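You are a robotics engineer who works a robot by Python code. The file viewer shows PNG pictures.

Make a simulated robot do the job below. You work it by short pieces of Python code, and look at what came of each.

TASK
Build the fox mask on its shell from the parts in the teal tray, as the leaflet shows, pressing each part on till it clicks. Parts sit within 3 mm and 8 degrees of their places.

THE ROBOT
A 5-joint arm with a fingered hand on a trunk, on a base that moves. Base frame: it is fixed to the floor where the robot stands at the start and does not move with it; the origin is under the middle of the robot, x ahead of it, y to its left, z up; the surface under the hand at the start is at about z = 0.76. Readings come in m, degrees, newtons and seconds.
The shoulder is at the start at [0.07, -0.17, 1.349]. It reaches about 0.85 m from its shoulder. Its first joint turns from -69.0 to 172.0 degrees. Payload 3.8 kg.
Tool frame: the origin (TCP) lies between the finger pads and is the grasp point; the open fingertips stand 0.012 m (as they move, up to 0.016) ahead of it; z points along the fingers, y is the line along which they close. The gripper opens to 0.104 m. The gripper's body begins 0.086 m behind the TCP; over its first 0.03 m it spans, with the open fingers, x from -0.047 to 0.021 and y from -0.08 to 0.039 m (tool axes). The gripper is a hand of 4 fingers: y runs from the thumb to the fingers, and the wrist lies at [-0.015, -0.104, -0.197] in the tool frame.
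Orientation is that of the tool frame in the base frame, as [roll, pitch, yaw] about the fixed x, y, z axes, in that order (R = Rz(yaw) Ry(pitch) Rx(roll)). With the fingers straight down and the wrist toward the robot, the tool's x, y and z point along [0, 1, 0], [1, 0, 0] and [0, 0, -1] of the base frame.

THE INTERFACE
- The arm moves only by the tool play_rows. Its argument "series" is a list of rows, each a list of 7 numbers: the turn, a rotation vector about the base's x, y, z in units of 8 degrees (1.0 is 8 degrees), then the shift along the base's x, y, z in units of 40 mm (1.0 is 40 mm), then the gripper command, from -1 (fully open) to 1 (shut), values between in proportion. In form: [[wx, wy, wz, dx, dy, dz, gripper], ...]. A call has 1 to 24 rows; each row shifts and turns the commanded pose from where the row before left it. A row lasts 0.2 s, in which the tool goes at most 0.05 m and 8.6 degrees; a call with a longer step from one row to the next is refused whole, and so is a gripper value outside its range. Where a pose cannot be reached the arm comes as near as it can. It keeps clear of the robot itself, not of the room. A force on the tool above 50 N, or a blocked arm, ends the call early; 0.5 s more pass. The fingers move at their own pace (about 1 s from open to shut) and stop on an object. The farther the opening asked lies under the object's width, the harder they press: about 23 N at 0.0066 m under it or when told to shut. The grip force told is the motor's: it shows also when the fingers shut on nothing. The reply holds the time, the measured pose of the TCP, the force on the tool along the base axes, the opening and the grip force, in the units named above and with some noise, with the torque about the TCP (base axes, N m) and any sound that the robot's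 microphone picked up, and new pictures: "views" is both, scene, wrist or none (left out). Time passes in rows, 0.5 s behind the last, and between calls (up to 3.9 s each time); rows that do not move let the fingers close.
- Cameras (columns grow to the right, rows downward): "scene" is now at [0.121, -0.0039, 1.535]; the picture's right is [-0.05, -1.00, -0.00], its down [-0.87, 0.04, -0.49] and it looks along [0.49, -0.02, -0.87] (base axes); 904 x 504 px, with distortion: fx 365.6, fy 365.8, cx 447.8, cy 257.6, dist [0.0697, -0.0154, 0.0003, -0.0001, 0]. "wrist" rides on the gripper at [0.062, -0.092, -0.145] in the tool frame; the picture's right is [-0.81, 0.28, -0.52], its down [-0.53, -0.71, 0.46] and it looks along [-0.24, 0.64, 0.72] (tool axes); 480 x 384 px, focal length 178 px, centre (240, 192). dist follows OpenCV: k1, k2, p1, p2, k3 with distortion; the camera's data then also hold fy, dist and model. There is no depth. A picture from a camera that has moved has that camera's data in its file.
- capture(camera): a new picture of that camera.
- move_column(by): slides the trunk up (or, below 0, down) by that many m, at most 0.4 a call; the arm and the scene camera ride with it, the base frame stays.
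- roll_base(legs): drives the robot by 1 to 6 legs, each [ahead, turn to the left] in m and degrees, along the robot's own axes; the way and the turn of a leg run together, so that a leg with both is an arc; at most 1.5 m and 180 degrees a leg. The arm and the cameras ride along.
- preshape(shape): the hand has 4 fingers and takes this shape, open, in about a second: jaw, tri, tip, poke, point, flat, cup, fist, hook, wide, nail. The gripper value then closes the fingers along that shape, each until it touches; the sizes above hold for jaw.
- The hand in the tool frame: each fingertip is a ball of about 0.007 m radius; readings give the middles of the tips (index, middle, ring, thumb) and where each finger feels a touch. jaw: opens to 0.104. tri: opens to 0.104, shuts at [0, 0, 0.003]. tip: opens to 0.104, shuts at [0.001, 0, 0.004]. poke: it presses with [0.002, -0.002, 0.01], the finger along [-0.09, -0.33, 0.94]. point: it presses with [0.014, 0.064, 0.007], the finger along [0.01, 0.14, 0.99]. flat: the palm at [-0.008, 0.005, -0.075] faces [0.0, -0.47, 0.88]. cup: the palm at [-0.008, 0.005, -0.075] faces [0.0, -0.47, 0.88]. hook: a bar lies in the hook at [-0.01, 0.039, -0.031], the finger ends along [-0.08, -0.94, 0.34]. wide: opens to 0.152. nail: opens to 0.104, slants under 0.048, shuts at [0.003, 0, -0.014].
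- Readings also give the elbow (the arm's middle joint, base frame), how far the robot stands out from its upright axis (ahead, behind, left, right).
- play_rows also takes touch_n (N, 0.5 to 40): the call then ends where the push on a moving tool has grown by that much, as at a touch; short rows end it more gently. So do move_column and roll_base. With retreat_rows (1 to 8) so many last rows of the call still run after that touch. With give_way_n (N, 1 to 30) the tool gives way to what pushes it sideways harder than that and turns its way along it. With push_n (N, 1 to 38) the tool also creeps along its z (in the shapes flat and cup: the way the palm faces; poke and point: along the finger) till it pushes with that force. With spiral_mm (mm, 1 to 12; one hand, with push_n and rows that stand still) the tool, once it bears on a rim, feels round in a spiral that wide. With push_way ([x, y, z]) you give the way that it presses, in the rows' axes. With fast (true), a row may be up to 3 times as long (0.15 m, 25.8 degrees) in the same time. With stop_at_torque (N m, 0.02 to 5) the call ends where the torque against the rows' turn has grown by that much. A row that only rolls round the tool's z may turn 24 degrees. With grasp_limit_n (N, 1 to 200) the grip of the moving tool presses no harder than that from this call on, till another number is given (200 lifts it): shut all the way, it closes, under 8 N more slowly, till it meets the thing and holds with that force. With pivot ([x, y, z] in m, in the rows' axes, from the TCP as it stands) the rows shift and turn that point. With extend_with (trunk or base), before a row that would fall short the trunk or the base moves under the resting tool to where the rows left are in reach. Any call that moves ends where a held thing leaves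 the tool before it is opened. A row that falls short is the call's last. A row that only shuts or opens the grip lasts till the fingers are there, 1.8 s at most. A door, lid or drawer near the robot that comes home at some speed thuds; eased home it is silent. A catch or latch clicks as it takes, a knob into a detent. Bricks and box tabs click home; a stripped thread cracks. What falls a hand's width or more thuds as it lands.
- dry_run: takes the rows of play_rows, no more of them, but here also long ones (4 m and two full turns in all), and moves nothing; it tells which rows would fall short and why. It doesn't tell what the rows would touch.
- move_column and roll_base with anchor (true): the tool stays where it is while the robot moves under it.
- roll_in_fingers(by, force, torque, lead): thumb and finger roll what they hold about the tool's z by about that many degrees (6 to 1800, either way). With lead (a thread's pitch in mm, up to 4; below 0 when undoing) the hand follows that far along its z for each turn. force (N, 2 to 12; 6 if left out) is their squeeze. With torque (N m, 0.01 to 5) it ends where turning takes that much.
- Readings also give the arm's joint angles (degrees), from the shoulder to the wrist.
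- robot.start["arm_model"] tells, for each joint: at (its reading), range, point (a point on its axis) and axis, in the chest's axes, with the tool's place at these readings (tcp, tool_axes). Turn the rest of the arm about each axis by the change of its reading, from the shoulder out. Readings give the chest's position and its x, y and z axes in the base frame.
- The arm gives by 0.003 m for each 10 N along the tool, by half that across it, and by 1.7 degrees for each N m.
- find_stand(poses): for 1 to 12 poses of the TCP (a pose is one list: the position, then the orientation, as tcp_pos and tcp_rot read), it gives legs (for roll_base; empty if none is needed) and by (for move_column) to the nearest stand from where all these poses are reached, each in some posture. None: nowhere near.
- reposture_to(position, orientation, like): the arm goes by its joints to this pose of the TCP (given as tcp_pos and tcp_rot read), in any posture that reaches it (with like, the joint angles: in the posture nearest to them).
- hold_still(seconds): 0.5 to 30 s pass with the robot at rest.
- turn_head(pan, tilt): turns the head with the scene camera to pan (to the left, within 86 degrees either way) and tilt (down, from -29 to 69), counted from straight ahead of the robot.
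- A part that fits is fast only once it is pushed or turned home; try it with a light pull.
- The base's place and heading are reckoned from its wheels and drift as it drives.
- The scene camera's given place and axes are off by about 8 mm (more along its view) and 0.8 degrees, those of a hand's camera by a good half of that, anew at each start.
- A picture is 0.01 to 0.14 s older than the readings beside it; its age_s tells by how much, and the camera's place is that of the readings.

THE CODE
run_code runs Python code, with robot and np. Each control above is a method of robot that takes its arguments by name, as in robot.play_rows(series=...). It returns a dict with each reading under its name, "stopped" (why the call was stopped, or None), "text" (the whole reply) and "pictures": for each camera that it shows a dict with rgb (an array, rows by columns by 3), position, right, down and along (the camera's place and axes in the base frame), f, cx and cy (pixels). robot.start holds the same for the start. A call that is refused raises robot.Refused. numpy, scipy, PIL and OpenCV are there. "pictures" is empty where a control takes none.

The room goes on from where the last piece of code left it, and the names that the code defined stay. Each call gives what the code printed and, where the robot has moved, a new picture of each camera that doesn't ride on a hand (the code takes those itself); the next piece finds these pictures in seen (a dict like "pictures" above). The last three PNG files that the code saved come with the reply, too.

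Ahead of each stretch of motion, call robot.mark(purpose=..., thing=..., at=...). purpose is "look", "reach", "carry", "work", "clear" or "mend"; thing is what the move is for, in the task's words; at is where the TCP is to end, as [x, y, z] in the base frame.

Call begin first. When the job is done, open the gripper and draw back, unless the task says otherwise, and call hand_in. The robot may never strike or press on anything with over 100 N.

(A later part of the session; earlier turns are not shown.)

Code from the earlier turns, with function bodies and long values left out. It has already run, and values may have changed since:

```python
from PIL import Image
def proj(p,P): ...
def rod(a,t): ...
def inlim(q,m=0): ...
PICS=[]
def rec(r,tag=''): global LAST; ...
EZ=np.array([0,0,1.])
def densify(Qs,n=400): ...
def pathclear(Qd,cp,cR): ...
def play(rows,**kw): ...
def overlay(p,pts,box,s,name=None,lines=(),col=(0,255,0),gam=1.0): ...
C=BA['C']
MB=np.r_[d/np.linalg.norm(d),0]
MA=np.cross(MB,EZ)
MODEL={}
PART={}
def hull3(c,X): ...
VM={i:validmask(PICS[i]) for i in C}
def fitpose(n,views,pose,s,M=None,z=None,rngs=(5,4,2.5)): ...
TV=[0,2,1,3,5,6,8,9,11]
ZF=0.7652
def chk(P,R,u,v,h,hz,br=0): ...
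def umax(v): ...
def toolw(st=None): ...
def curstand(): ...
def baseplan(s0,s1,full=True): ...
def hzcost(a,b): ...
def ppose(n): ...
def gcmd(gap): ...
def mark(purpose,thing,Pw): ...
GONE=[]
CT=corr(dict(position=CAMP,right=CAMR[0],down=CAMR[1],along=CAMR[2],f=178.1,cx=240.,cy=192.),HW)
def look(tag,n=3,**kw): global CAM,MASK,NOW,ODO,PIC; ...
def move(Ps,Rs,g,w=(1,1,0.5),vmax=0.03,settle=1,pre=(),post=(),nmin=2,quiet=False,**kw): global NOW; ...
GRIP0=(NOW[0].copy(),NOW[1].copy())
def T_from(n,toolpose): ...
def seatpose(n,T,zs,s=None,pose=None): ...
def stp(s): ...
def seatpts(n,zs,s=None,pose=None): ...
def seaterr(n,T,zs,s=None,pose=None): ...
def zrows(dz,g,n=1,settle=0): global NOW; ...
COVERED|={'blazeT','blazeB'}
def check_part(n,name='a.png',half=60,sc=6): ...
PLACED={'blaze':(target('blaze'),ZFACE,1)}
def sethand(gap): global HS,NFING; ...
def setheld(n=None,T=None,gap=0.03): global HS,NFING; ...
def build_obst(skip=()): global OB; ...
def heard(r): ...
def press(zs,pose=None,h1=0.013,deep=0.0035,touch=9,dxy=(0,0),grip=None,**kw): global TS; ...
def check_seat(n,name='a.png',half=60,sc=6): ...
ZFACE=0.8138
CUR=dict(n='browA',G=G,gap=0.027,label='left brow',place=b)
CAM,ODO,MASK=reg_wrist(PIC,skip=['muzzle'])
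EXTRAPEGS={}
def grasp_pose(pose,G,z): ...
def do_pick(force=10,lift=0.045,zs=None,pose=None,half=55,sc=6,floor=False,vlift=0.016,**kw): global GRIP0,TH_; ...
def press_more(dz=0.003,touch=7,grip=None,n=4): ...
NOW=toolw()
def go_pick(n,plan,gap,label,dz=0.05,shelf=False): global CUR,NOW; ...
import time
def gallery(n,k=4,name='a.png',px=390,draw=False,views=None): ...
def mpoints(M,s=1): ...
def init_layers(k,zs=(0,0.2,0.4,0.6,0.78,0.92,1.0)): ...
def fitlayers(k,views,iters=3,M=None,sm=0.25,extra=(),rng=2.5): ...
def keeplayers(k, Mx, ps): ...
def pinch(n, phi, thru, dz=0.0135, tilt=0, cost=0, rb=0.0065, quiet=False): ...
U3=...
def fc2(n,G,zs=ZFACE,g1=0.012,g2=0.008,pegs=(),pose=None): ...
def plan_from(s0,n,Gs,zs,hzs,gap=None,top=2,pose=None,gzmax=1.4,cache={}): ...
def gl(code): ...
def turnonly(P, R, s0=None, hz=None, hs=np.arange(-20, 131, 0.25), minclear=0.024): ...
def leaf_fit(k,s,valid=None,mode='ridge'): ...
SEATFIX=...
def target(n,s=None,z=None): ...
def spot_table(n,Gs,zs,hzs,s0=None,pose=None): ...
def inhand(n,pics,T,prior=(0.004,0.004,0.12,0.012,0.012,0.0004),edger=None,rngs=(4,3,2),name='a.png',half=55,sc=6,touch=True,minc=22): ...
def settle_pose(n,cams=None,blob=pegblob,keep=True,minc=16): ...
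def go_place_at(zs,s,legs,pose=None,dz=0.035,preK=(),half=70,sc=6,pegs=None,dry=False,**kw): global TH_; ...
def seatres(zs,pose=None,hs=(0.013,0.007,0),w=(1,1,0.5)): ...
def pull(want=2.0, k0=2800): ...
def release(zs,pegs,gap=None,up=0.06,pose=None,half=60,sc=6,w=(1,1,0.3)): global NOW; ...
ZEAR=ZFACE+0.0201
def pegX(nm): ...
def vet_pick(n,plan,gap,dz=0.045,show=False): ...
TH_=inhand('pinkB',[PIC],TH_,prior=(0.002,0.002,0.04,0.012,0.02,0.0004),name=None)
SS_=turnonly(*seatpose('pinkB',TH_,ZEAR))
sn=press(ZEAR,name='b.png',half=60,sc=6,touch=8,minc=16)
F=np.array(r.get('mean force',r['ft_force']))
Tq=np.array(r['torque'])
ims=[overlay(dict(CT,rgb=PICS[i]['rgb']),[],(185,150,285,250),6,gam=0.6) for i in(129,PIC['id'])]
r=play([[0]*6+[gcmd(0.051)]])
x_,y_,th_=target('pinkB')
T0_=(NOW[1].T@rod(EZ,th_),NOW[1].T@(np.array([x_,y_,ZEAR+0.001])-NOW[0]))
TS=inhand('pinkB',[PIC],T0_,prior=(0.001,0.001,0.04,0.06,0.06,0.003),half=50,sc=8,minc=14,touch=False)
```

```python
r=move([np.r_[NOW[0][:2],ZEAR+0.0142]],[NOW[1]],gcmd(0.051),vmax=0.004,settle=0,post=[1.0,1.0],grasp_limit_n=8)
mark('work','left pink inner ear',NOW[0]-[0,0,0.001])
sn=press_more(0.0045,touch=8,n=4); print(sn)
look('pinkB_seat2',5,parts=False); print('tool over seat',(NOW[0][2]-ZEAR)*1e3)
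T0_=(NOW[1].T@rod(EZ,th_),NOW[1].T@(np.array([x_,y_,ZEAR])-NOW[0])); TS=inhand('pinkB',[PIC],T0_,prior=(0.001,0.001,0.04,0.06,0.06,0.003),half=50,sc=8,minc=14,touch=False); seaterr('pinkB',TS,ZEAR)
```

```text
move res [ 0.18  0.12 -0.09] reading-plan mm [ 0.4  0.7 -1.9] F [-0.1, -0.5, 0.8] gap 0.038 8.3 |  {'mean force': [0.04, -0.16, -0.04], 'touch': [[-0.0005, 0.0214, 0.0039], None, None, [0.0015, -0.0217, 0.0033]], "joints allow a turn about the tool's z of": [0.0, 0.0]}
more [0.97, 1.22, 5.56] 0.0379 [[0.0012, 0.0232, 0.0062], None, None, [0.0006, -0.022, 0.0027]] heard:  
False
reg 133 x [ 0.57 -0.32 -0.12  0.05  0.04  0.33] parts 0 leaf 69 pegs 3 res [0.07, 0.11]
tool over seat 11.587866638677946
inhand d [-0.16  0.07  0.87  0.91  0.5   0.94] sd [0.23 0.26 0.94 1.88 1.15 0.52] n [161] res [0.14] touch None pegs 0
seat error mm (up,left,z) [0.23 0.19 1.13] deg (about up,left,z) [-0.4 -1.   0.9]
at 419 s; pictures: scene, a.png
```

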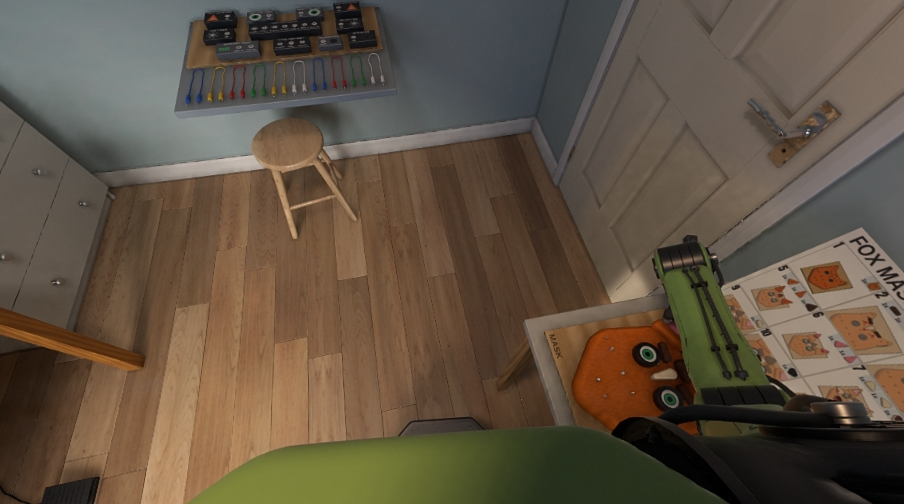

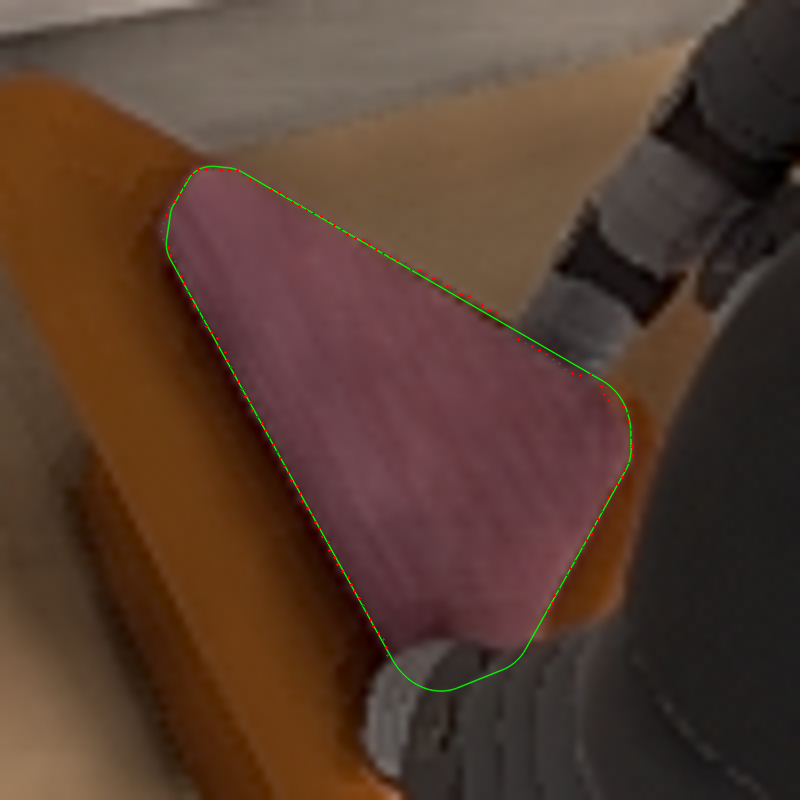

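```python
def top_press(Xtop,label,gap,fmax=12,purpose='work'):
    global NOW
    R=NOW[1]; P=Xtop+[0,0,0.012]-(R@[0.0005,-0.0005,0.004])*[1,1,0]; mark(purpose,label,P); f=LAST.get('mean force',LAST['ft_force'])[2]
    r=play(zrows(max(f,0)/2600+0.0003,1.0,1,0)+[[0]*6+[gcmd(gap)]]); NOW=(np.r_[NOW[0][:2],max(toolw()[0][2],NOW[0][2])],R)
    r=move([np.r_[NOW[0][:2],P[2]+0.008]],[R],gcmd(gap),vmax=0.012,settle=0,w=(1,1,0.4))
    r=move([P+[0,0,0.007]],[R],gcmd(0.001),vmax=0.005,settle=1,nmin=3,w=(1,1,0.4)); look('toppress',3,parts=False)
    r=move([P+[0,0,0.002],P-[0,0,0.006]],[R,R],gcmd(0.001),vmax=0.003,touch_n=6,settle=1,w=(1,1,0.4)); print('tool over the top',(r['tcp_pos'][2]-Xtop[2])*1e3)
    for k in range(3):
        f=r.get('mean force',r['ft_force'])[2]
        if 'snap' in heard(r) or f>fmax-2: break
        r=play(zrows(-min(0.004,(fmax-f)/2000),gcmd(0.001),3,2),touch_n=fmax-f+2); print(r.get('mean force',r['ft_force']),r['tcp_pos'][2],heard(r),r['stopped'] or '',r.get('touch'))
    return 'snap' in heard(r)
Xtop=(EXTRAPEGS['earA0']*0.6+EXTRAPEGS['earA1']*0.4); Xtop[2]=ZEAR+0.0155
sn=top_press(Xtop,'left pink inner ear',0.05); print(sn)
look('pinkB_top',4,parts=False); u=proj(CAM,Xtop).astype(int); overlay(CAM,[Xtop],(u[0]-55,u[1]-55,u[0]+55,u[1]+55),7,'a.png',lines=[hull3(CAM,seatpts('pinkB',ZEAR))],gam=0.7);
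```

```text
move res [-1.17 -0.77  0.87] reading-plan mm [-1.5  0.2 -2.8] F [-0.3, 0.4, 1.1] gap 0.0496 0.1 |  {"joints allow a turn about the tool's z of": [0.0, 0.0]}
move res [-1.18 -0.74  0.77] reading-plan mm [-0.2  1.1 -1.5] F [0.7, 0.2, 0.5] gap 0.0119 0.1 |  {"joints allow a turn about the tool's z of": [0.0, 0.0]}
reg 134 x [ 0.39 -1.43 -0.05  0.01  0.05  1.51] parts 0 leaf 79 pegs 4 res [0.06, 0.07]
move res [-0.51 -0.32  0.34] reading-plan mm [ 1.1 -0.2  3.1] F [1.3, 0.5, 1.9] gap 0.0 8.1 | stopped in row 6: the force on the tool changed by as much as was asked; the commanded pose now lies on the row's line, as far along as the tool got {"joints allow a turn about the tool's z of": [0.0, -10.0], 'heard': 'snap', 'stopped in row 6': "the force on the tool changed by as much as was asked; the commanded pose now lies on the row's line, as far along as the tool got"}
tool over the top 9.100000000000108
True
reg 135 x [-1.8   0.89  0.02  0.12  0.06  0.18] parts 0 leaf 79 pegs 3 res [0.06, 0.08]
at 426 s; pictures: scene, a.png
```

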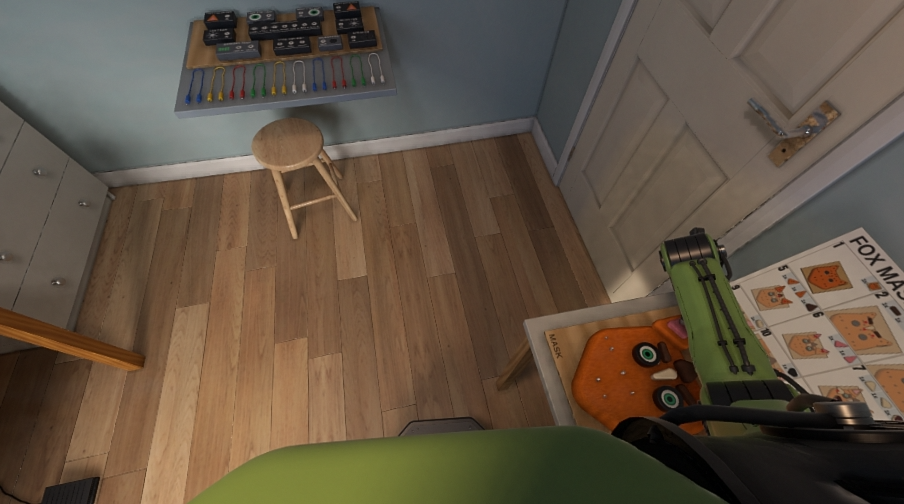

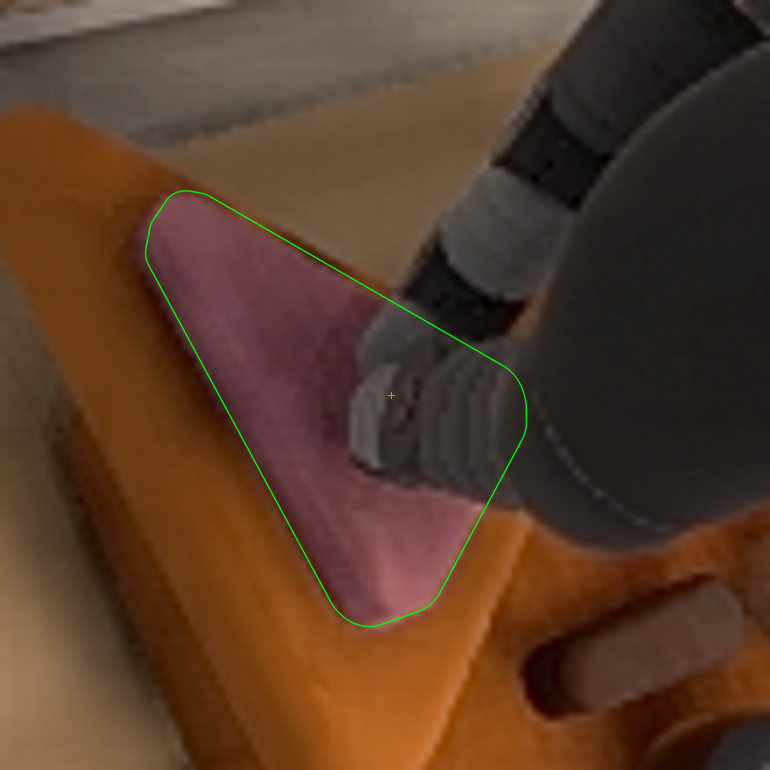

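```python
def draw_up(zs,pegs,gap,up=0.04,pose=None,**kw):
    n=CUR['n']; mark('clear',CUR['label'],NOW[0]+[0,0,up]); COVERED.update(pegs); PLACED[n]=(pose or target(n),zs,PART[n]['s']); build_obst(); sethand(gap)
    r=move([NOW[0]+[0,0,up]],[NOW[1]],(gcmd(0.001),gcmd(gap)),vmax=0.012,settle=0,nmin=4,w=(1,1,0.4)); print('heard:',heard(r)); look(n+'_done',4,parts=False); check_seat(n,**kw)
draw_up(ZEAR,{'earA0','earA1'},0.04,up=0.035); settle_pose('pinkB')
Image.fromarray(np.vstack([gallery(n,name=None,draw=True) for n in('cheekA','cheekB','mouth')])).save('b.png')
```

```text
move res [-1.78 -1.08  0.98] reading-plan mm [-2.2 -1.  -1.4] F [0.1, 0.8, -0.8] gap 0.039 0.1 |  {"joints allow a turn about the tool's z of": [0.0, -10.0]}
heard: 
reg 136 x [ 1.63  0.    0.05  0.14  0.07 -0.15] parts 0 leaf 86 pegs 4 res [0.07, 0.05]
pinkB seated off by (up,left) mm [-0.19  0.52] deg 0.4 edges 124
pinkB vs REF (up,outward) mm [-0.9   0.52] turn (left version) -0.55 edges [124] pegs []
at 427 s; pictures: scene, a.png, b.png
```

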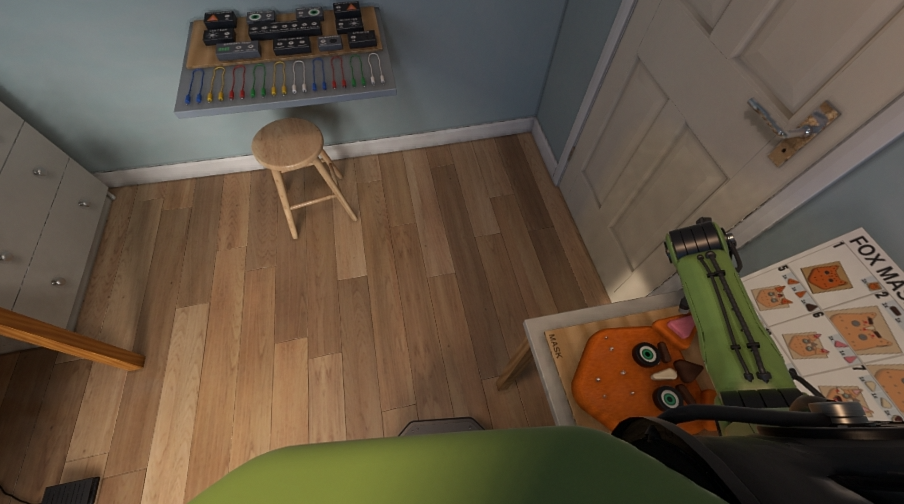

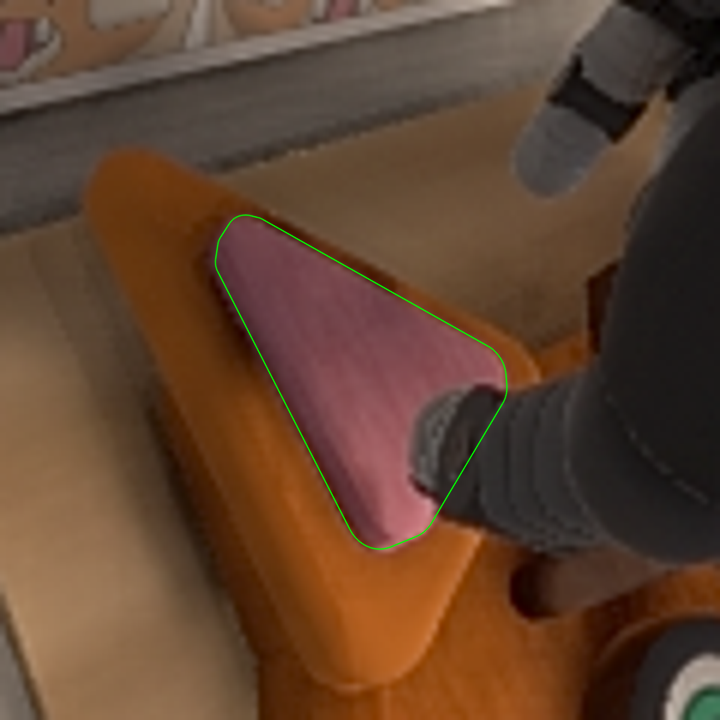

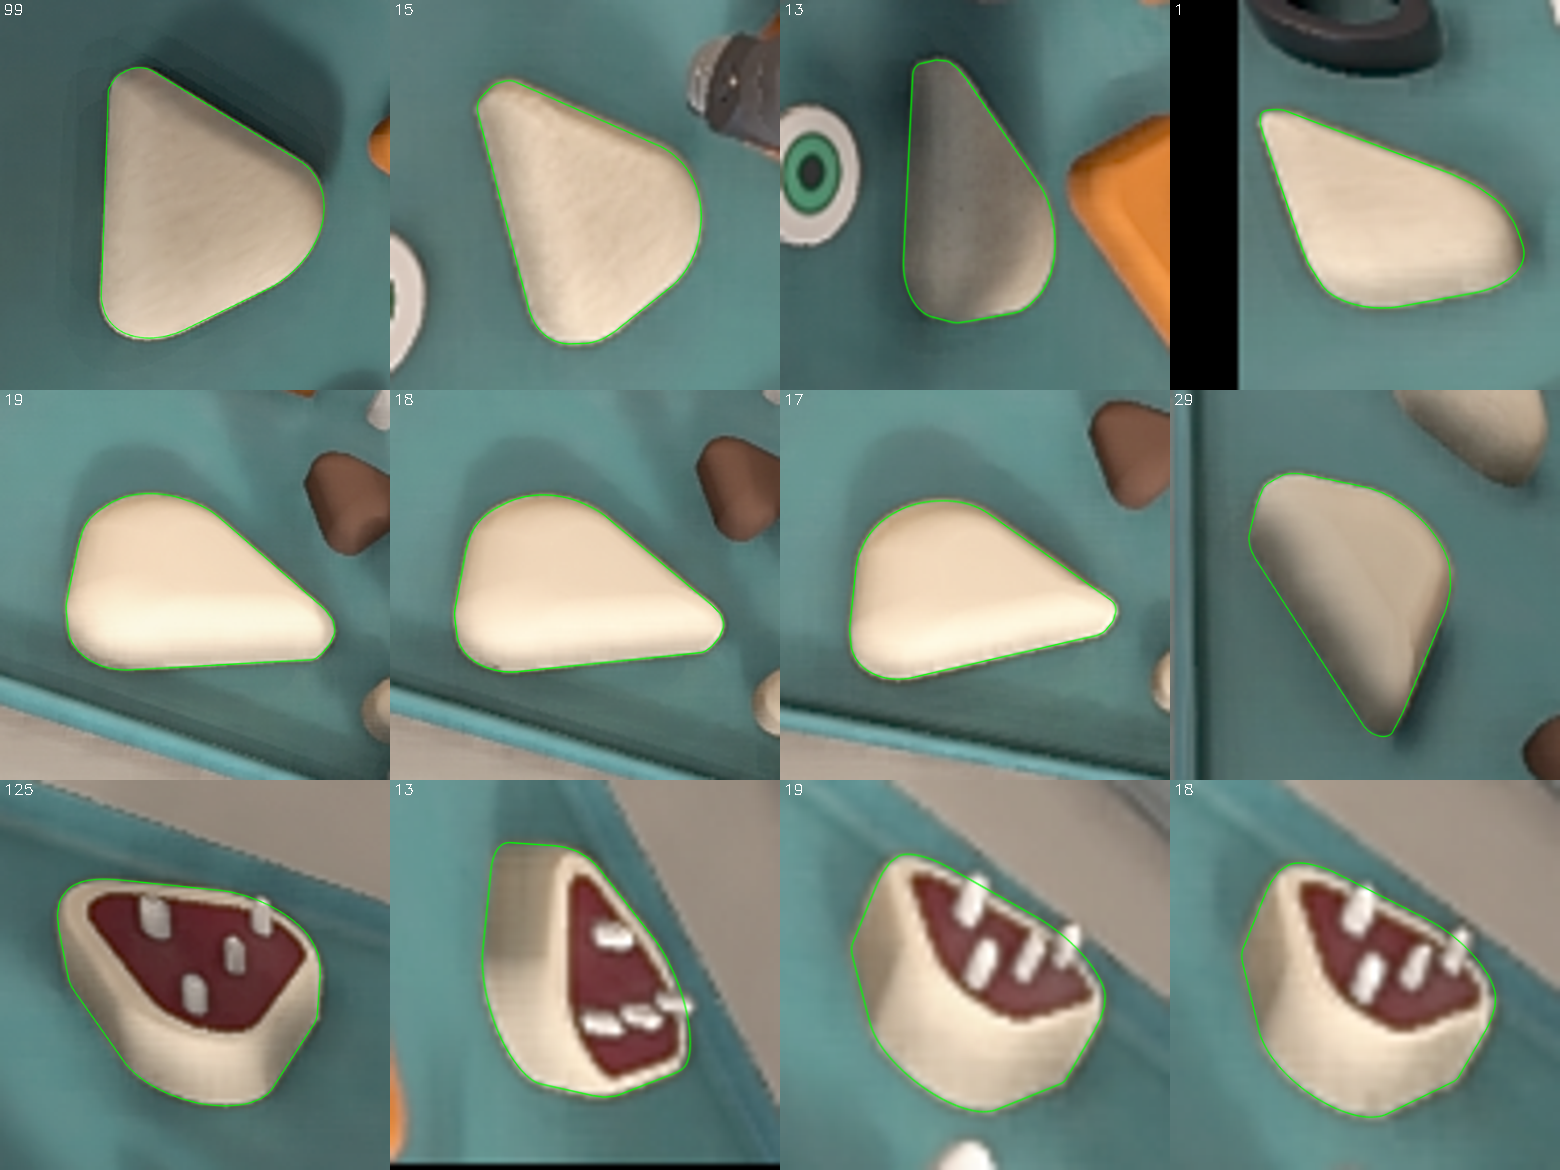

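```python
Mx,ps=fitlayers('cheek',TV); keeplayers('cheek',Mx,ps); cc=MODEL['cheek']['c']; xs=[leaf_fit('cheek',s) for s in(1,-1)]
PGC=('cheekLo','cheekLi','cheekRo','cheekRi'); CUR_SUPPORT=[]
for ph,db in((22,0),(17,0),(17,0.003),(12,0),(12,0.003),(8,0.003),(5,0.004)):
    G=pinch('cheekB',ph,cc[1,:2]+[0,db],dz=0.0148); fc2('cheekB',G,g1=0.008,g2=0.004,pegs=PGC)
for ph,p in((-83,cc[0,:2]),(97,cc[0,:2]),(-103,cc[0,:2]),(77,cc[0,:2])):
    G=pinch('cheekB',ph,p,dz=0.0148); fc2('cheekB',G,g1=0.01,g2=0.006,pegs=PGC)
```

```text
cheek h 24.7 err 0.208 27 {'cheekA': [0.65, 0.84, 1.74], 'cheekB': [0.5, -0.91, -1.86]}
  z 0.0 [[-3.8, 40.1, 5.3], [6.7, -11.0, 21.9], [-13.4, -14.9, 14.5]]
  z 4.9 [[-4.4, 40.3, 5.2], [6.7, -10.8, 21.9], [-13.5, -14.7, 14.6]]
  z 9.9 [[-4.4, 41.0, 4.9], [6.4, -10.9, 22.2], [-13.8, -14.9, 14.4]]
  z 14.8 [[-4.2, 40.0, 5.0], [6.4, -10.8, 21.6], [-13.6, -14.8, 14.2]]
  z 19.2 [[-4.4, 38.7, 3.9], [6.2, -10.8, 19.5], [-12.4, -13.5, 13.5]]
  z 22.7 [[-3.5, 35.4, 3.0], [5.5, -8.8, 17.4], [-11.5, -11.8, 11.7]]
  z 24.7 [[-3.4, 32.0, 2.8], [3.6, -7.2, 16.5], [-10.3, -10.3, 10.4]]
gauge [0.44 0.97] 2.17 [0.7  0.37]
cheek 1 shift up,left -0.92 -0.88  turn -0.95  line offset 0.85  n 213/213  sd 0.55
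cheek -1 shift up,left -0.85 0.31  turn 1.10  line offset 0.57  n 199/213  sd 0.31
cheekB phi 22 width 55.1 contact angles [1. 7.] centroid off the line -6.5
    cheekB 22 0 pick 2.7 rim 2  place -0.9 ringA 3
cheekB phi 17 width 54.9 contact angles [2. 2.] centroid off the line -7.4
    cheekB 17 0 pick 0.8 rim 2  place -0.5 ringA 3
cheekB phi 17 width 54.8 contact angles [-6.  2.] centroid off the line -4.5
    cheekB 17 0 pick 2.0 rim 2  place 0.2 ringA 3
cheekB phi 12 width 54.9 contact angles [-1. -3.] centroid off the line -8.2
    cheekB 12 0 pick -0.9 rim 2  place 0.2 ringA 3
cheekB phi 12 width 54.6 contact angles [-5. -3.] centroid off the line -5.3
    cheekB 12 0 pick 0.3 rim 2  place 1.5 ringA 3
cheekB phi 8 width 54.6 contact angles [-4. -7.] centroid off the line -5.8
    cheekB 8 0 pick -1.1 rim 2  place 2.8 ringA 3
cheekB phi 5 width 54.4 contact angles [ -9. -10.] centroid off the line -5.2
    cheekB 5 0 pick -1.6 rim 2  place 4.7 ringA 3
cheekB phi -83 width 76.1 contact angles [ 0. -4.] centroid off the line 10.6
    cheekB -83 0 pick 10.8 rim 5  place 18.4 muzR 5
cheekB phi 97 width 76.1 contact angles [ 4. -0.] centroid off the line -10.6
    cheekB 97 0 pick 12.7 rim 3  place 19.5 muzR 0
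cheekB phi -103 width 80.0 contact angles [ 2. -2.] centroid off the line -3.8
    cheekB -103 0 pick 39.0 cheekA 5  place 12.4 muzR 2
cheekB phi 77 width 80.0 contact angles [ 2. -2.] centroid off the line 3.8
    cheekB 77 0 pick 39.1 rim 5  place 15.1 muzR 0
at 427 s; pictures: none, as the robot has not moved
```

```python
SEATFIX['cheek']=(-0.0006,-0.0005,-0.7); s0=curstand(); build_obst(); hz0=round(s0['hz'],3)
GCA=[pinch('cheekA',ph,p,dz=0.0148,tilt=t,cost=c_,quiet=True) for ph,p,t,c_ in((32,cc[2,:2],0,0),(32,cc[2,:2],-8,0),(-77,cc[0,:2],0,0.1),(-77,cc[0,:2],8,0.1))]
GCB=[pinch('cheekB',ph,p,dz=0.0148,tilt=t,cost=c_,quiet=True) for ph,p,t,c_ in((-103,cc[0,:2],0,0),(-103,cc[0,:2],8,0),(-83,cc[0,:2],0,0.05),(-83,cc[0,:2],8,0.05))]
spot_table('cheekA',GCA,ZFACE,(1.36,hz0)); spot_table('cheekB',GCB,ZFACE,(1.36,hz0))
PCA=plan_from(s0,'cheekA',GCA,ZFACE,[1.36,hz0],top=2); PCB=plan_from(s0,'cheekB',GCB,ZFACE,[1.36,hz0],top=2)
```

```text
cheekA 32 0
    pick  hz 1.36 h 18 gz 1.2 cl 41 q4 -13 | hz 1.42 h 24 gz 0.8 cl 41 q4 -4
    place 
cheekA 32 -8
    pick  hz 1.36 h 14 gz 0.6 cl 41 q4 -24 | hz 1.42 h 17 gz 0.4 cl 41 q4 -14
    place 
cheekA -77 0
    pick  hz 1.36 h 29 gz 1.2 cl 41 q4 -95 | hz 1.42 h 36 gz 1.0 cl 41 q4 -83
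    place 
cheekA -77 8
    pick  hz 1.36 h 39 gz 1.2 cl 40 q4 -87 | hz 1.42 h 49 gz 0.8 cl 40 q4 -74
    place 
cheekB -103 0
    pick  hz 1.36 h 10 gz 1.3 cl 41 q4 -84 | hz 1.42 h 19 gz 1.1 cl 41 q4 -72
    place 
cheekB -103 8
    pick  hz 1.36 h 20 gz 1.2 cl 40 q4 -74 | hz 1.42 h 42 gz 0.6 cl 40 q4 -56
    place 
cheekB -83 0
    pick  
    place 
cheekB -83 8
    pick  
    place 
cheekA 1.02 phi 32 tilt 0 
   pick  u -0.090 v 0.091 h 52 hz 1.42 gz 0.20 gxy 0.93 q [-25.  35.  78. -28.  60.] [[-0.15, -26.99], [-0.19, 14.91]] 
   place u -0.070 v 0.209 h 70 hz 1.42 gz 0.71 gxy 0.91 q [ 11.  31.  55. -46.  56.] [[0.12, 18.0]]
cheekA 1.29 phi -77 tilt 8 
   pick  u -0.030 v 0.197 h 52 hz 1.42 gz 0.97 gxy 1.24 q [-18.  26.  81. -91. 151.] [[-0.09, -20.99], [-0.13, 8.91]] 
   place u -0.010 v 0.306 h 73 hz 1.42 gz 1.00 gxy 1.52 q [ 25.  25.  39. -96. 154.] [[0.11, 21.0]]
cheekB 1.35 phi -83 tilt 8 
   pick  u -0.070 v 0.188 h 52 hz 1.42 gz 1.00 gxy 1.10 q [-42.  34.  85. -67. 149.] [[-0.08, -35.99], [-0.17, 23.91]] 
   place u -0.070 v 0.179 h 67 hz 1.42 gz 1.09 gxy 1.62 q [ 24.  26.  38. -95. 152.] [[-0.01, 15.0]]
cheekB 1.75 phi -83 tilt 0 
   pick  u -0.090 v 0.149 h 43 hz 1.42 gz 1.12 gxy 1.12 q [-23.  31.  81. -79. 127.] [[-0.1, -29.99], [-0.19, 8.91]] 
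   place u -0.110 v 0.284 h 55 hz 1.42 gz 0.95 gxy 1.46 q [ 23.  26.  42. -96. 138.] [[0.0, 37.21], [0.14, 0.0], [0.0, -25.21]]
at 427 s; pictures: none, as the robot has not moved
```

```python
def spot_ok(P,R,u,v,hz,gzmax=1.3,hs=np.arange(-20,131,0.5)):
    q,e=chk(P,R,np.full(len(hs),u),np.full(len(hs),v),hs,hz); best=None
    for i in np.nonzero((e[1:]*e[:-1]<0)&(np.abs(e[1:])<0.04))[0]:
        if not(inlim(q[i],7) and q[i][2]>0.45 and q[i][1]>0.05): continue
        qh,e2=chk(P+[0,0,0.03],R,np.array(u),np.array(v),np.array(hs[i]),hz); gz=abs(np.degrees(e2-e[i]))/3
        if gz<gzmax and inlim(qh,1) and (best is None or gz<best['gz']): best=dict(u=u,v=v,h=hs[i],hz=hz,q=q[i],gz=gz,gxy=0)
    return best
def spot_search(jobs,us,vs,hzs,s0,top=8,gzmax=1.3):
    out=[]
    for hz in hzs:
        for u in us:
            for v in vs:
                if u>umax(v): continue
                sol=[]
                for n,Gs,zs in jobs:
                    o=[]
                    for G in Gs:
                        a=spot_ok(*grasp_pose(ppose(n),G,ZF),u,v,hz,gzmax); b=a and spot_ok(*grasp_pose(target(n),dict(G,phi=G.get('phi2',G['phi'])),zs),u,v,hz,gzmax)
                        if b: o.append((G['cost']+0.15*(a['gz']+2*b['gz'])+0.005*abs(a['h']-b['h']),G,a,b))
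                    if not o: break
                    sol.append(min(o,key=lambda a:a[0]))
                else: out.append((sum(s[0] for s in sol)+baseplan(s0,sol[0][2],False)[0]+hzcost(s0,sol[0][2]),u,v,hz,sol))
    out.sort(key=lambda a:a[0])
    for c,u,v,hz,sol in out[:top]: print('%.2f u %.2f v %.2f hz %.2f'%(c,u,v,hz),[(G['phi'],G['tilt'],a['h'],round(a['gz'],1),b['h'],round(b['gz'],1)) for _,G,a,b in sol])
    return out
t0=time.time(); SPOT=spot_search([('cheekA',GCA,ZFACE),('cheekB',GCB,ZFACE)],np.arange(-0.15,0.02,0.02),np.arange(0.0,0.4,0.04),[1.3,1.36,hz0],s0); print(time.time()-t0)
Mx,ps=fitlayers('mouth',TV,M=init_layers('mouth',(0,0.3,0.55,0.72,0.87,0.96,1.0)))
```

```text
1.17 u -0.03 v 0.20 hz 1.42 [(32, 0, np.float64(37.5), np.float64(0.0), np.float64(76.0), np.float64(0.8)), (-83, 8, np.float64(65.5), np.float64(0.7), np.float64(65.0), np.float64(0.6))]
1.21 u -0.01 v 0.24 hz 1.42 [(32, 0, np.float64(34.0), np.float64(0.1), np.float64(78.0), np.float64(0.9)), (-103, 0, np.float64(32.0), np.float64(1.1), np.float64(50.0), np.float64(0.4))]
1.23 u -0.05 v 0.24 hz 1.42 [(32, 0, np.float64(39.0), np.float64(0.3), np.float64(70.5), np.float64(0.8)), (-83, 8, np.float64(59.0), np.float64(0.7), np.float64(61.5), np.float64(0.7))]
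1.25 u -0.03 v 0.24 hz 1.42 [(32, 0, np.float64(36.5), np.float64(0.2), np.float64(74.0), np.float64(0.8)), (-83, 0, np.float64(42.5), np.float64(1.1), np.float64(58.0), np.float64(0.5))]
1.26 u -0.05 v 0.20 hz 1.42 [(32, 0, np.float64(40.5), np.float64(0.1), np.float64(73.5), np.float64(0.8)), (-83, 8, np.float64(57.0), np.float64(0.9), np.float64(64.5), np.float64(0.7))]
1.26 u -0.03 v 0.28 hz 1.42 [(32, 0, np.float64(35.0), np.float64(0.4), np.float64(72.5), np.float64(0.8)), (-103, 0, np.float64(27.0), np.float64(1.2), np.float64(47.5), np.float64(0.4))]
1.27 u -0.01 v 0.20 hz 1.42 [(32, 0, np.float64(34.5), np.float64(0.0), np.float64(79.0), np.float64(0.9)), (-83, 0, np.float64(49.0), np.float64(1.0), np.float64(61.0), np.float64(0.5))]
1.31 u -0.03 v 0.16 hz 1.42 [(32, 0, np.float64(38.0), np.float64(0.1), np.float64(78.5), np.float64(0.8)), (-83, 8, np.float64(63.0), np.float64(0.9), np.float64(68.0), np.float64(0.7))]
9.595945596694946
mouth h 21.5 err 0.193 9 {'mouth': [-0.47, -0.94, -0.28]}
  z 0.0 [[3.6, 17.6, 19.4], [3.6, -17.6, 19.4], [-12.3, 0.0, 21.3]]
  z 6.4 [[4.4, 18.7, 19.2], [4.4, -18.7, 19.2], [-12.7, 0.0, 21.3]]
  z 11.8 [[4.6, 19.2, 18.6], [4.6, -19.2, 18.6], [-12.9, 0.0, 21.1]]
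  z 15.5 [[4.9, 19.1, 18.1], [4.9, -19.1, 18.1], [-12.6, 0.0, 21.0]]
  z 18.7 [[4.7, 18.7, 17.7], [4.7, -18.7, 17.7], [-11.8, 0.0, 21.1]]
  z 20.6 [[4.3, 18.2, 17.7], [4.3, -18.2, 17.7], [-11.3, 0.0, 21.1]]
  z 21.5 [[3.7, 17.6, 17.7], [3.7, -17.6, 17.7], [-10.7, 0.0, 20.3]]
at 427 s; pictures: none, as the robot has not moved
```

```python
MOUTHFIT=(Mx,ps); sol=SPOT[1][4]; _,G,a,b=sol[0]; l1=baseplan(s0,a)[1]; print(np.round(l1,3)); PLAN=(0,G,a,b,l1,[]); WROT=(1,1,0.5)
if vet_pick('cheekA',PLAN,G['w']+0.013,dz=0.05): go_pick('cheekA',PLAN,G['w']+0.013,'left cheek',dz=0.05); check_part('cheekA',half=70,sc=6)
```

```text
[[ -0.105 -14.99 ]
 [ -0.068 -15.088]]
carry q [-37.  47. 108. -53.  77.] sweep 0.03 knots 6 1 len [49. 25.] legs [[-0.1, -14.99], [-0.07, -15.09]] | u -0.010 v 0.240 h 34 hz 1.42 gz 0.14 gxy 0.00 q [-34.  30.  88. -22.  44.]
{'table': 0.038, 'shell': 0.052, 'parts': 0.027, 'shelf': 0.124, 'leaf': 0.107, 'wall': 0.271}
carry q [-37.  47. 108. -53.  77.] sweep 0.03 knots 6 1 len [49. 25.] legs [[-0.1, -14.99], [-0.07, -15.09]] | u -0.010 v 0.240 h 34 hz 1.42 gz 0.14 gxy 0.00 q [-34.  30.  88. -22.  44.]
err mm [-1.5 -1.6 -0.3] deg [-0.11  0.22  0.06] dq [-0.1 -0.1  0.2 -0.2 -0.1] rows 15 
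scene reg n 129 e 0.05 shift mm -1.5 2.1 deg 0.48 | stand u -0.011 v 0.241 h 33.8
residual at the target [-0.07 -0.17 -0.33]
err mm [ 0.6  2.3 -1. ] deg [-0.16 -0.13  0.24] dq [ 0.5 -0.4 -0.2 -0.2 -1. ] rows 5 
reg 138 x [ 1.3   0.72  0.12 -0.01  0.04 -0.04] parts 4 leaf 72 pegs 2 res [0.18, 0.03, 0.11]
pose in this picture vs model mm,deg [-0.12 -0.05 -0.13] err 0.17 130
pose in this picture vs model mm,deg [-0.12 -0.05 -0.13] err 0.17 130
at 435 s; pictures: scene, a.png
```

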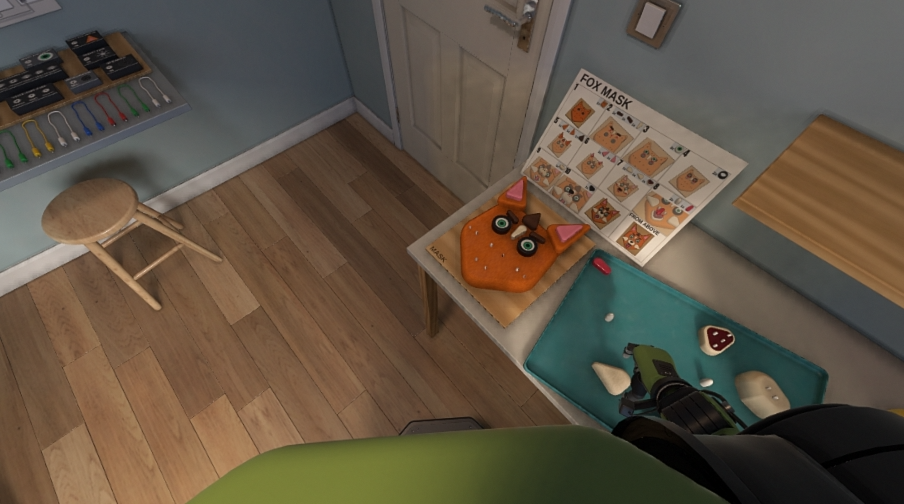

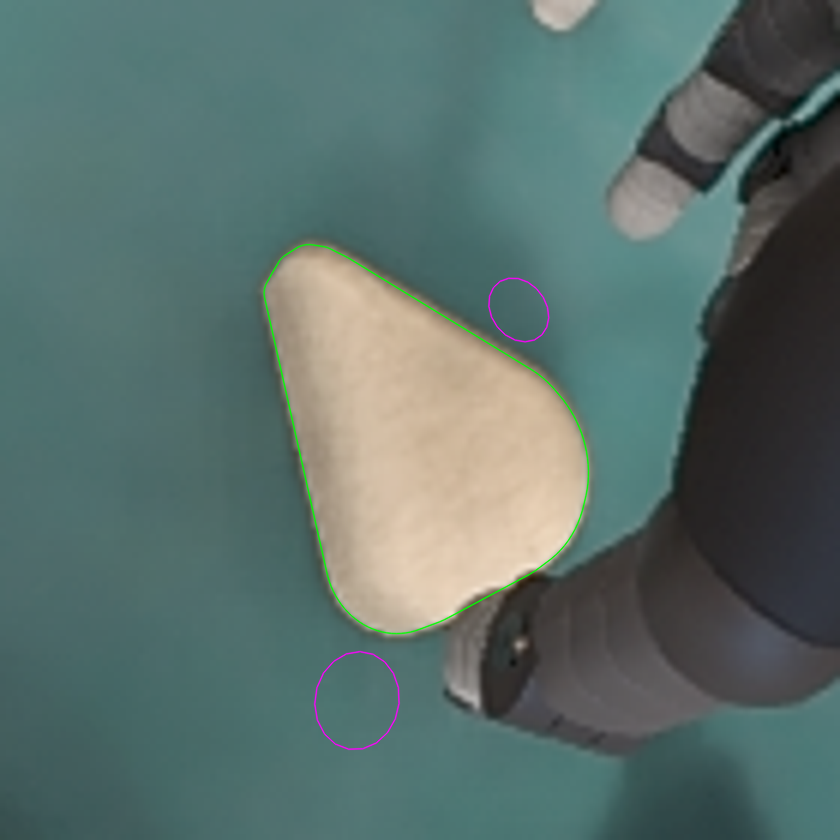

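```python
CUR['G']=dict(CUR['G'],dz=0.015)
do_pick(10,lift=0.045,zs=ZFACE,vlift=0.012,half=70,sc=5,prior=(0.004,0.004,0.12,0.012,0.02,0.0004))
TH_=inhand('cheekA',[PIC],TH_,prior=(0.002,0.002,0.04,0.012,0.02,0.0004),name=None)
def vet_place(zs,dz=0.035,pose=None,j=0,hz=None,preK=()):
    global SS_,LEGS
    n=CUR['n']; setheld(n,TH_,LAST['finger_gap']); build_obst(); s0=curstand(); SS_=turnonly(*seatpose(n,TH_,zs,pose=pose),s0,hz)[j]; LEGS=[[0,SS_['h']-s0['h']]] if abs(SS_['h']-s0['h'])>0.6 else []
    TR=go_place_at(zs,SS_ if LEGS else dict(s0,hz=SS_['hz']),LEGS,dz=dz,pose=pose,dry=True,preK=preK); print('sweep',TR['sw'])
    if TR['B']: print('last leg',pathclear(densify([TR['qc']]+TR['B'],30),*stp(dict(TR['s1'],hz=TR['hzc']))))
    SS_=TR['s1']; return TR
TR=vet_place(ZFACE)
```

```text
move res [-0.06 -0.16 -0.3 ] reading-plan mm [ 0.5  0.5 -0.4] F [0.8, 0.0, 0.7] gap 0.0687 0.1 |  {"joints allow a turn about the tool's z of": [0.0, 0.0]}
grip 0.048 10.0 [0.1, -1.3, 3.8] [[0.0, 0.0272, 0.005], None, None, [0.0012, -0.0272, 0.0045]] 
reg 139 x [-1.3   0.56 -0.15  0.01 -0.06  0.36] parts 2 leaf 50 pegs 0 res [0.16, 0.04]
tool above floor mm [15.5 14.8 15. ]
move res [0.05 0.22 0.9 ] reading-plan mm [ 0.8  0.6 -1.4] F [0.5, 0.3, 0.1] gap 0.0469 10.1 |  {'touch': [[0.0005, 0.026, 0.0044], None, None, [0.0011, -0.0277, 0.0065]], "joints allow a turn about the tool's z of": [0.0, 0.0]}
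reg 140 x [ 0.39 -1.97  0.07 -0.08 -0.02 -0.11] parts 3 leaf 65 pegs 2 res [0.17, 0.04, 0.09]
inhand d [-0.87 -1.81 -1.99 -0.46  0.11 -0.51] sd [0.22 0.28 0.5  0.63 0.81 0.34] n [146, 147] res [0.42, 0.63] touch [ 0.4 -2.5] pegs 0
part in tool mm [ 7.1  3.  15.7]
inhand d [ 0.51 -0.24  0.81 -0.44  0.28 -0.91] sd [0.15 0.28 0.46 0.6  0.69 0.32] n [146] res [0.12] touch [ 0.1 -2.5] pegs 0
turn only: u -0.010 v 0.240 h 80 hz 1.42 gz 0.89 gxy 0.00 q [-12.  38.  77. -53.  78.] clear 0.048
residual seat [-0.    0.01  0.01] hover [ 0.1  -1.9  -2.66] [-15.  41.  85. -61.  83.]
carry q [-34.  48. 104. -50.  74.] sweep 0.043 knots 1 1 len [23. 19.] legs [[0.0, 46.71]] | u -0.010 v 0.240 h 80 hz 1.42 gz 0.00 gxy 0.00 q [-12.  38.  77. -53.  78.]
first leg {'table': 0.028, 'shell': 0.21, 'parts': 0.07, 'shelf': 0.126, 'leaf': 0.214, 'wall': 0.365}
sweep 0.043
last leg {'table': 0.068, 'shell': 0.025, 'parts': 0.026, 'shelf': 0.231, 'leaf': 0.246, 'wall': 0.445}
at 441 s; pictures: scene, a.png
```

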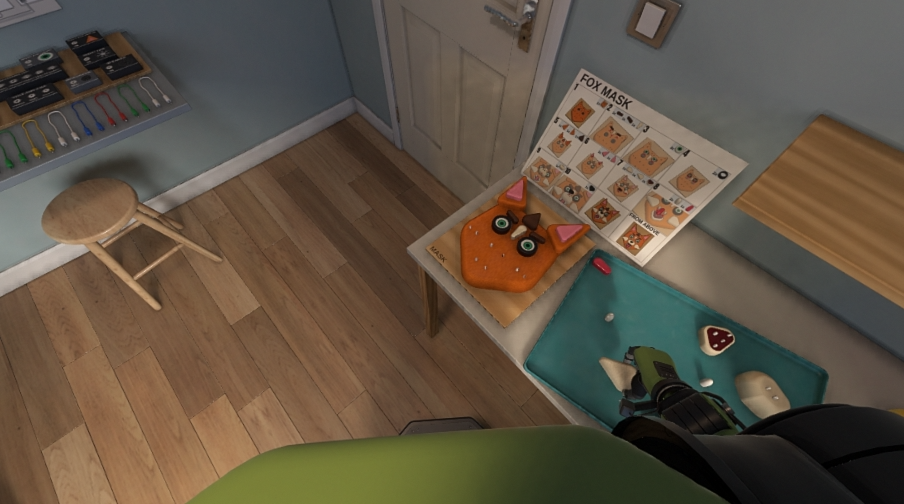

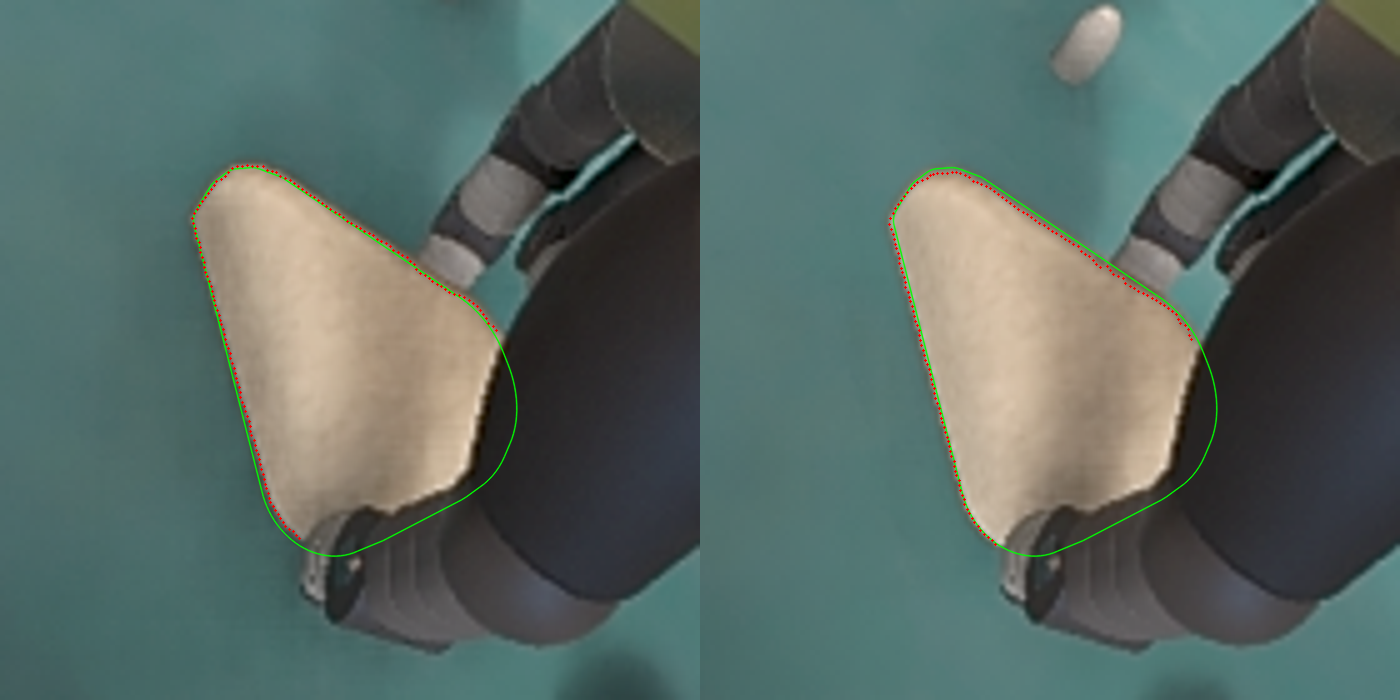

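```python
T1=inhand('cheekA',[PICS[139]],T_from('cheekA',GRIP0),prior=(0.003,0.003,0.06,0.005,0.005,0.0003),name=None,touch=False)
T2=inhand('cheekA',[PICS[140]],T1,prior=(0.003,0.003,0.06,0.1,0.1,0.004),name=None,touch=False)
for i in(139,140): print(PICS[i]['state']['fingertips'][0],PICS[i]['state']['fingertips'][3],PICS[i]['state']['touch'])
for T_,i in((T1,139),(T2,140)):
    ft=np.array(PICS[i]['state']['fingertips'])[[0,3]]; L=(ft-T_[1])@T_[0]; X=mpoints(MODEL['cheek'],1); h=(X@U3.T).max(0); d=L@U3.T-h
    print('tip middles in the part frame',(L*1e3).round(1).tolist(),'gap to surface',(d.max(1)*1e3).round(1),'slope',np.degrees(np.arcsin(U3[d.argmax(1),2])))
```

```text
inhand d [-0.38 -1.21 -0.79 -0.16  0.11 -0.17] sd [0.12 0.24 0.25 0.28 0.27 0.27] n [147] res [0.13] touch None pegs 0
inhand d [ 0.24  0.22  0.15  0.02  1.3  -2.91] sd [0.22 0.48 0.79 1.3  1.02 0.65] n [149] res [0.11] touch None pegs 0
[0.0002, 0.0309, 0.0043] [-0.0007, -0.0328, 0.0028] [[0.0, 0.0272, 0.005], None, None, [0.0012, -0.0272, 0.0045]]
[0.0002, 0.0293, 0.0038] [-0.0007, -0.0328, 0.0028] [[0.0005, 0.026, 0.0044], None, None, [0.0011, -0.0277, 0.0065]]
tip middles in the part frame [[26.5, 9.1, 11.2], [-26.9, -25.6, 12.4]] gap to surface [3.8 3.6] slope [0. 0.]
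tip middles in the part frame [[24.8, 8.4, 14.6], [-27.3, -25.4, 15.3]] gap to surface [2.5 4.2] slope [15. 15.]
at 441 s; pictures: none, as the robot has not moved
```

```python
n='cheekA'; zb=(NOW[0]+NOW[1]@T2[1])[2]-ZF; print('base over floor',zb); mark('mend','left cheek',NOW[0]-[0,0,zb+0.006])
Rg=GRIP0[1]; Pg=np.r_[GRIP0[0][:2],NOW[0][2]-zb]
r=move([Pg+[0,0,0.002]],[Rg],1.0,vmax=0.014,settle=0,grasp_limit_n=6,touch_n=2.5) if False else move([Pg+[0,0,0.001]],[Rg],1.0,vmax=0.012,settle=0,grasp_limit_n=6)
r=play([[0]*6+[gcmd(0.064)]]); print(r['finger_gap'],r['ft_force'],heard(r)); GONE.remove(n)
look('cheekA_back',5,skip=[n]); C[PIC['id']]=CAM; VM[PIC['id']]=MASK
x,e,E=fitpose(n,[PIC['id']],ppose(n),1,rngs=(5,3,2.5)); print((x-ppose(n))*[1e3,1e3,57.3],e,(NOW[0][2]-ZF)*1e3)
OLD_CHA=ppose(n); PART[n].update(x=x[0],y=x[1],th=x[2])
for i in TV: PICS[i]['moved']=tuple(PICS[i].get('moved',()))+(n,)
CUR['gap']=0.064; check_part(n,half=70,sc=6)
```

```text
base over floor 0.04163002856054432
move res [0.03 0.08 0.14] reading-plan mm [ 1.1 -0.7 -0.9] F [0.1, 0.0, 0.2] gap 0.0467 5.8 |  {'touch': [[-0.0001, 0.026, 0.0059], None, None, [0.0014, -0.0284, 0.0062]], "joints allow a turn about the tool's z of": [0.0, 0.0]}
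0.0659 [-0.3, 0.8, 0.3] 
reg 141 x [-2.08  1.52 -0.08 -0.05  0.01 -0.14] parts 2 leaf 49 pegs 0 res [0.15, 0.05]
[-1.9436 -1.1093 -1.153 ] 0.13049323311222671 18.277568641981155
pose in this picture vs model mm,deg [-0. -0.  0.] err 0.13 105
at 444 s; pictures: scene, a.png
```

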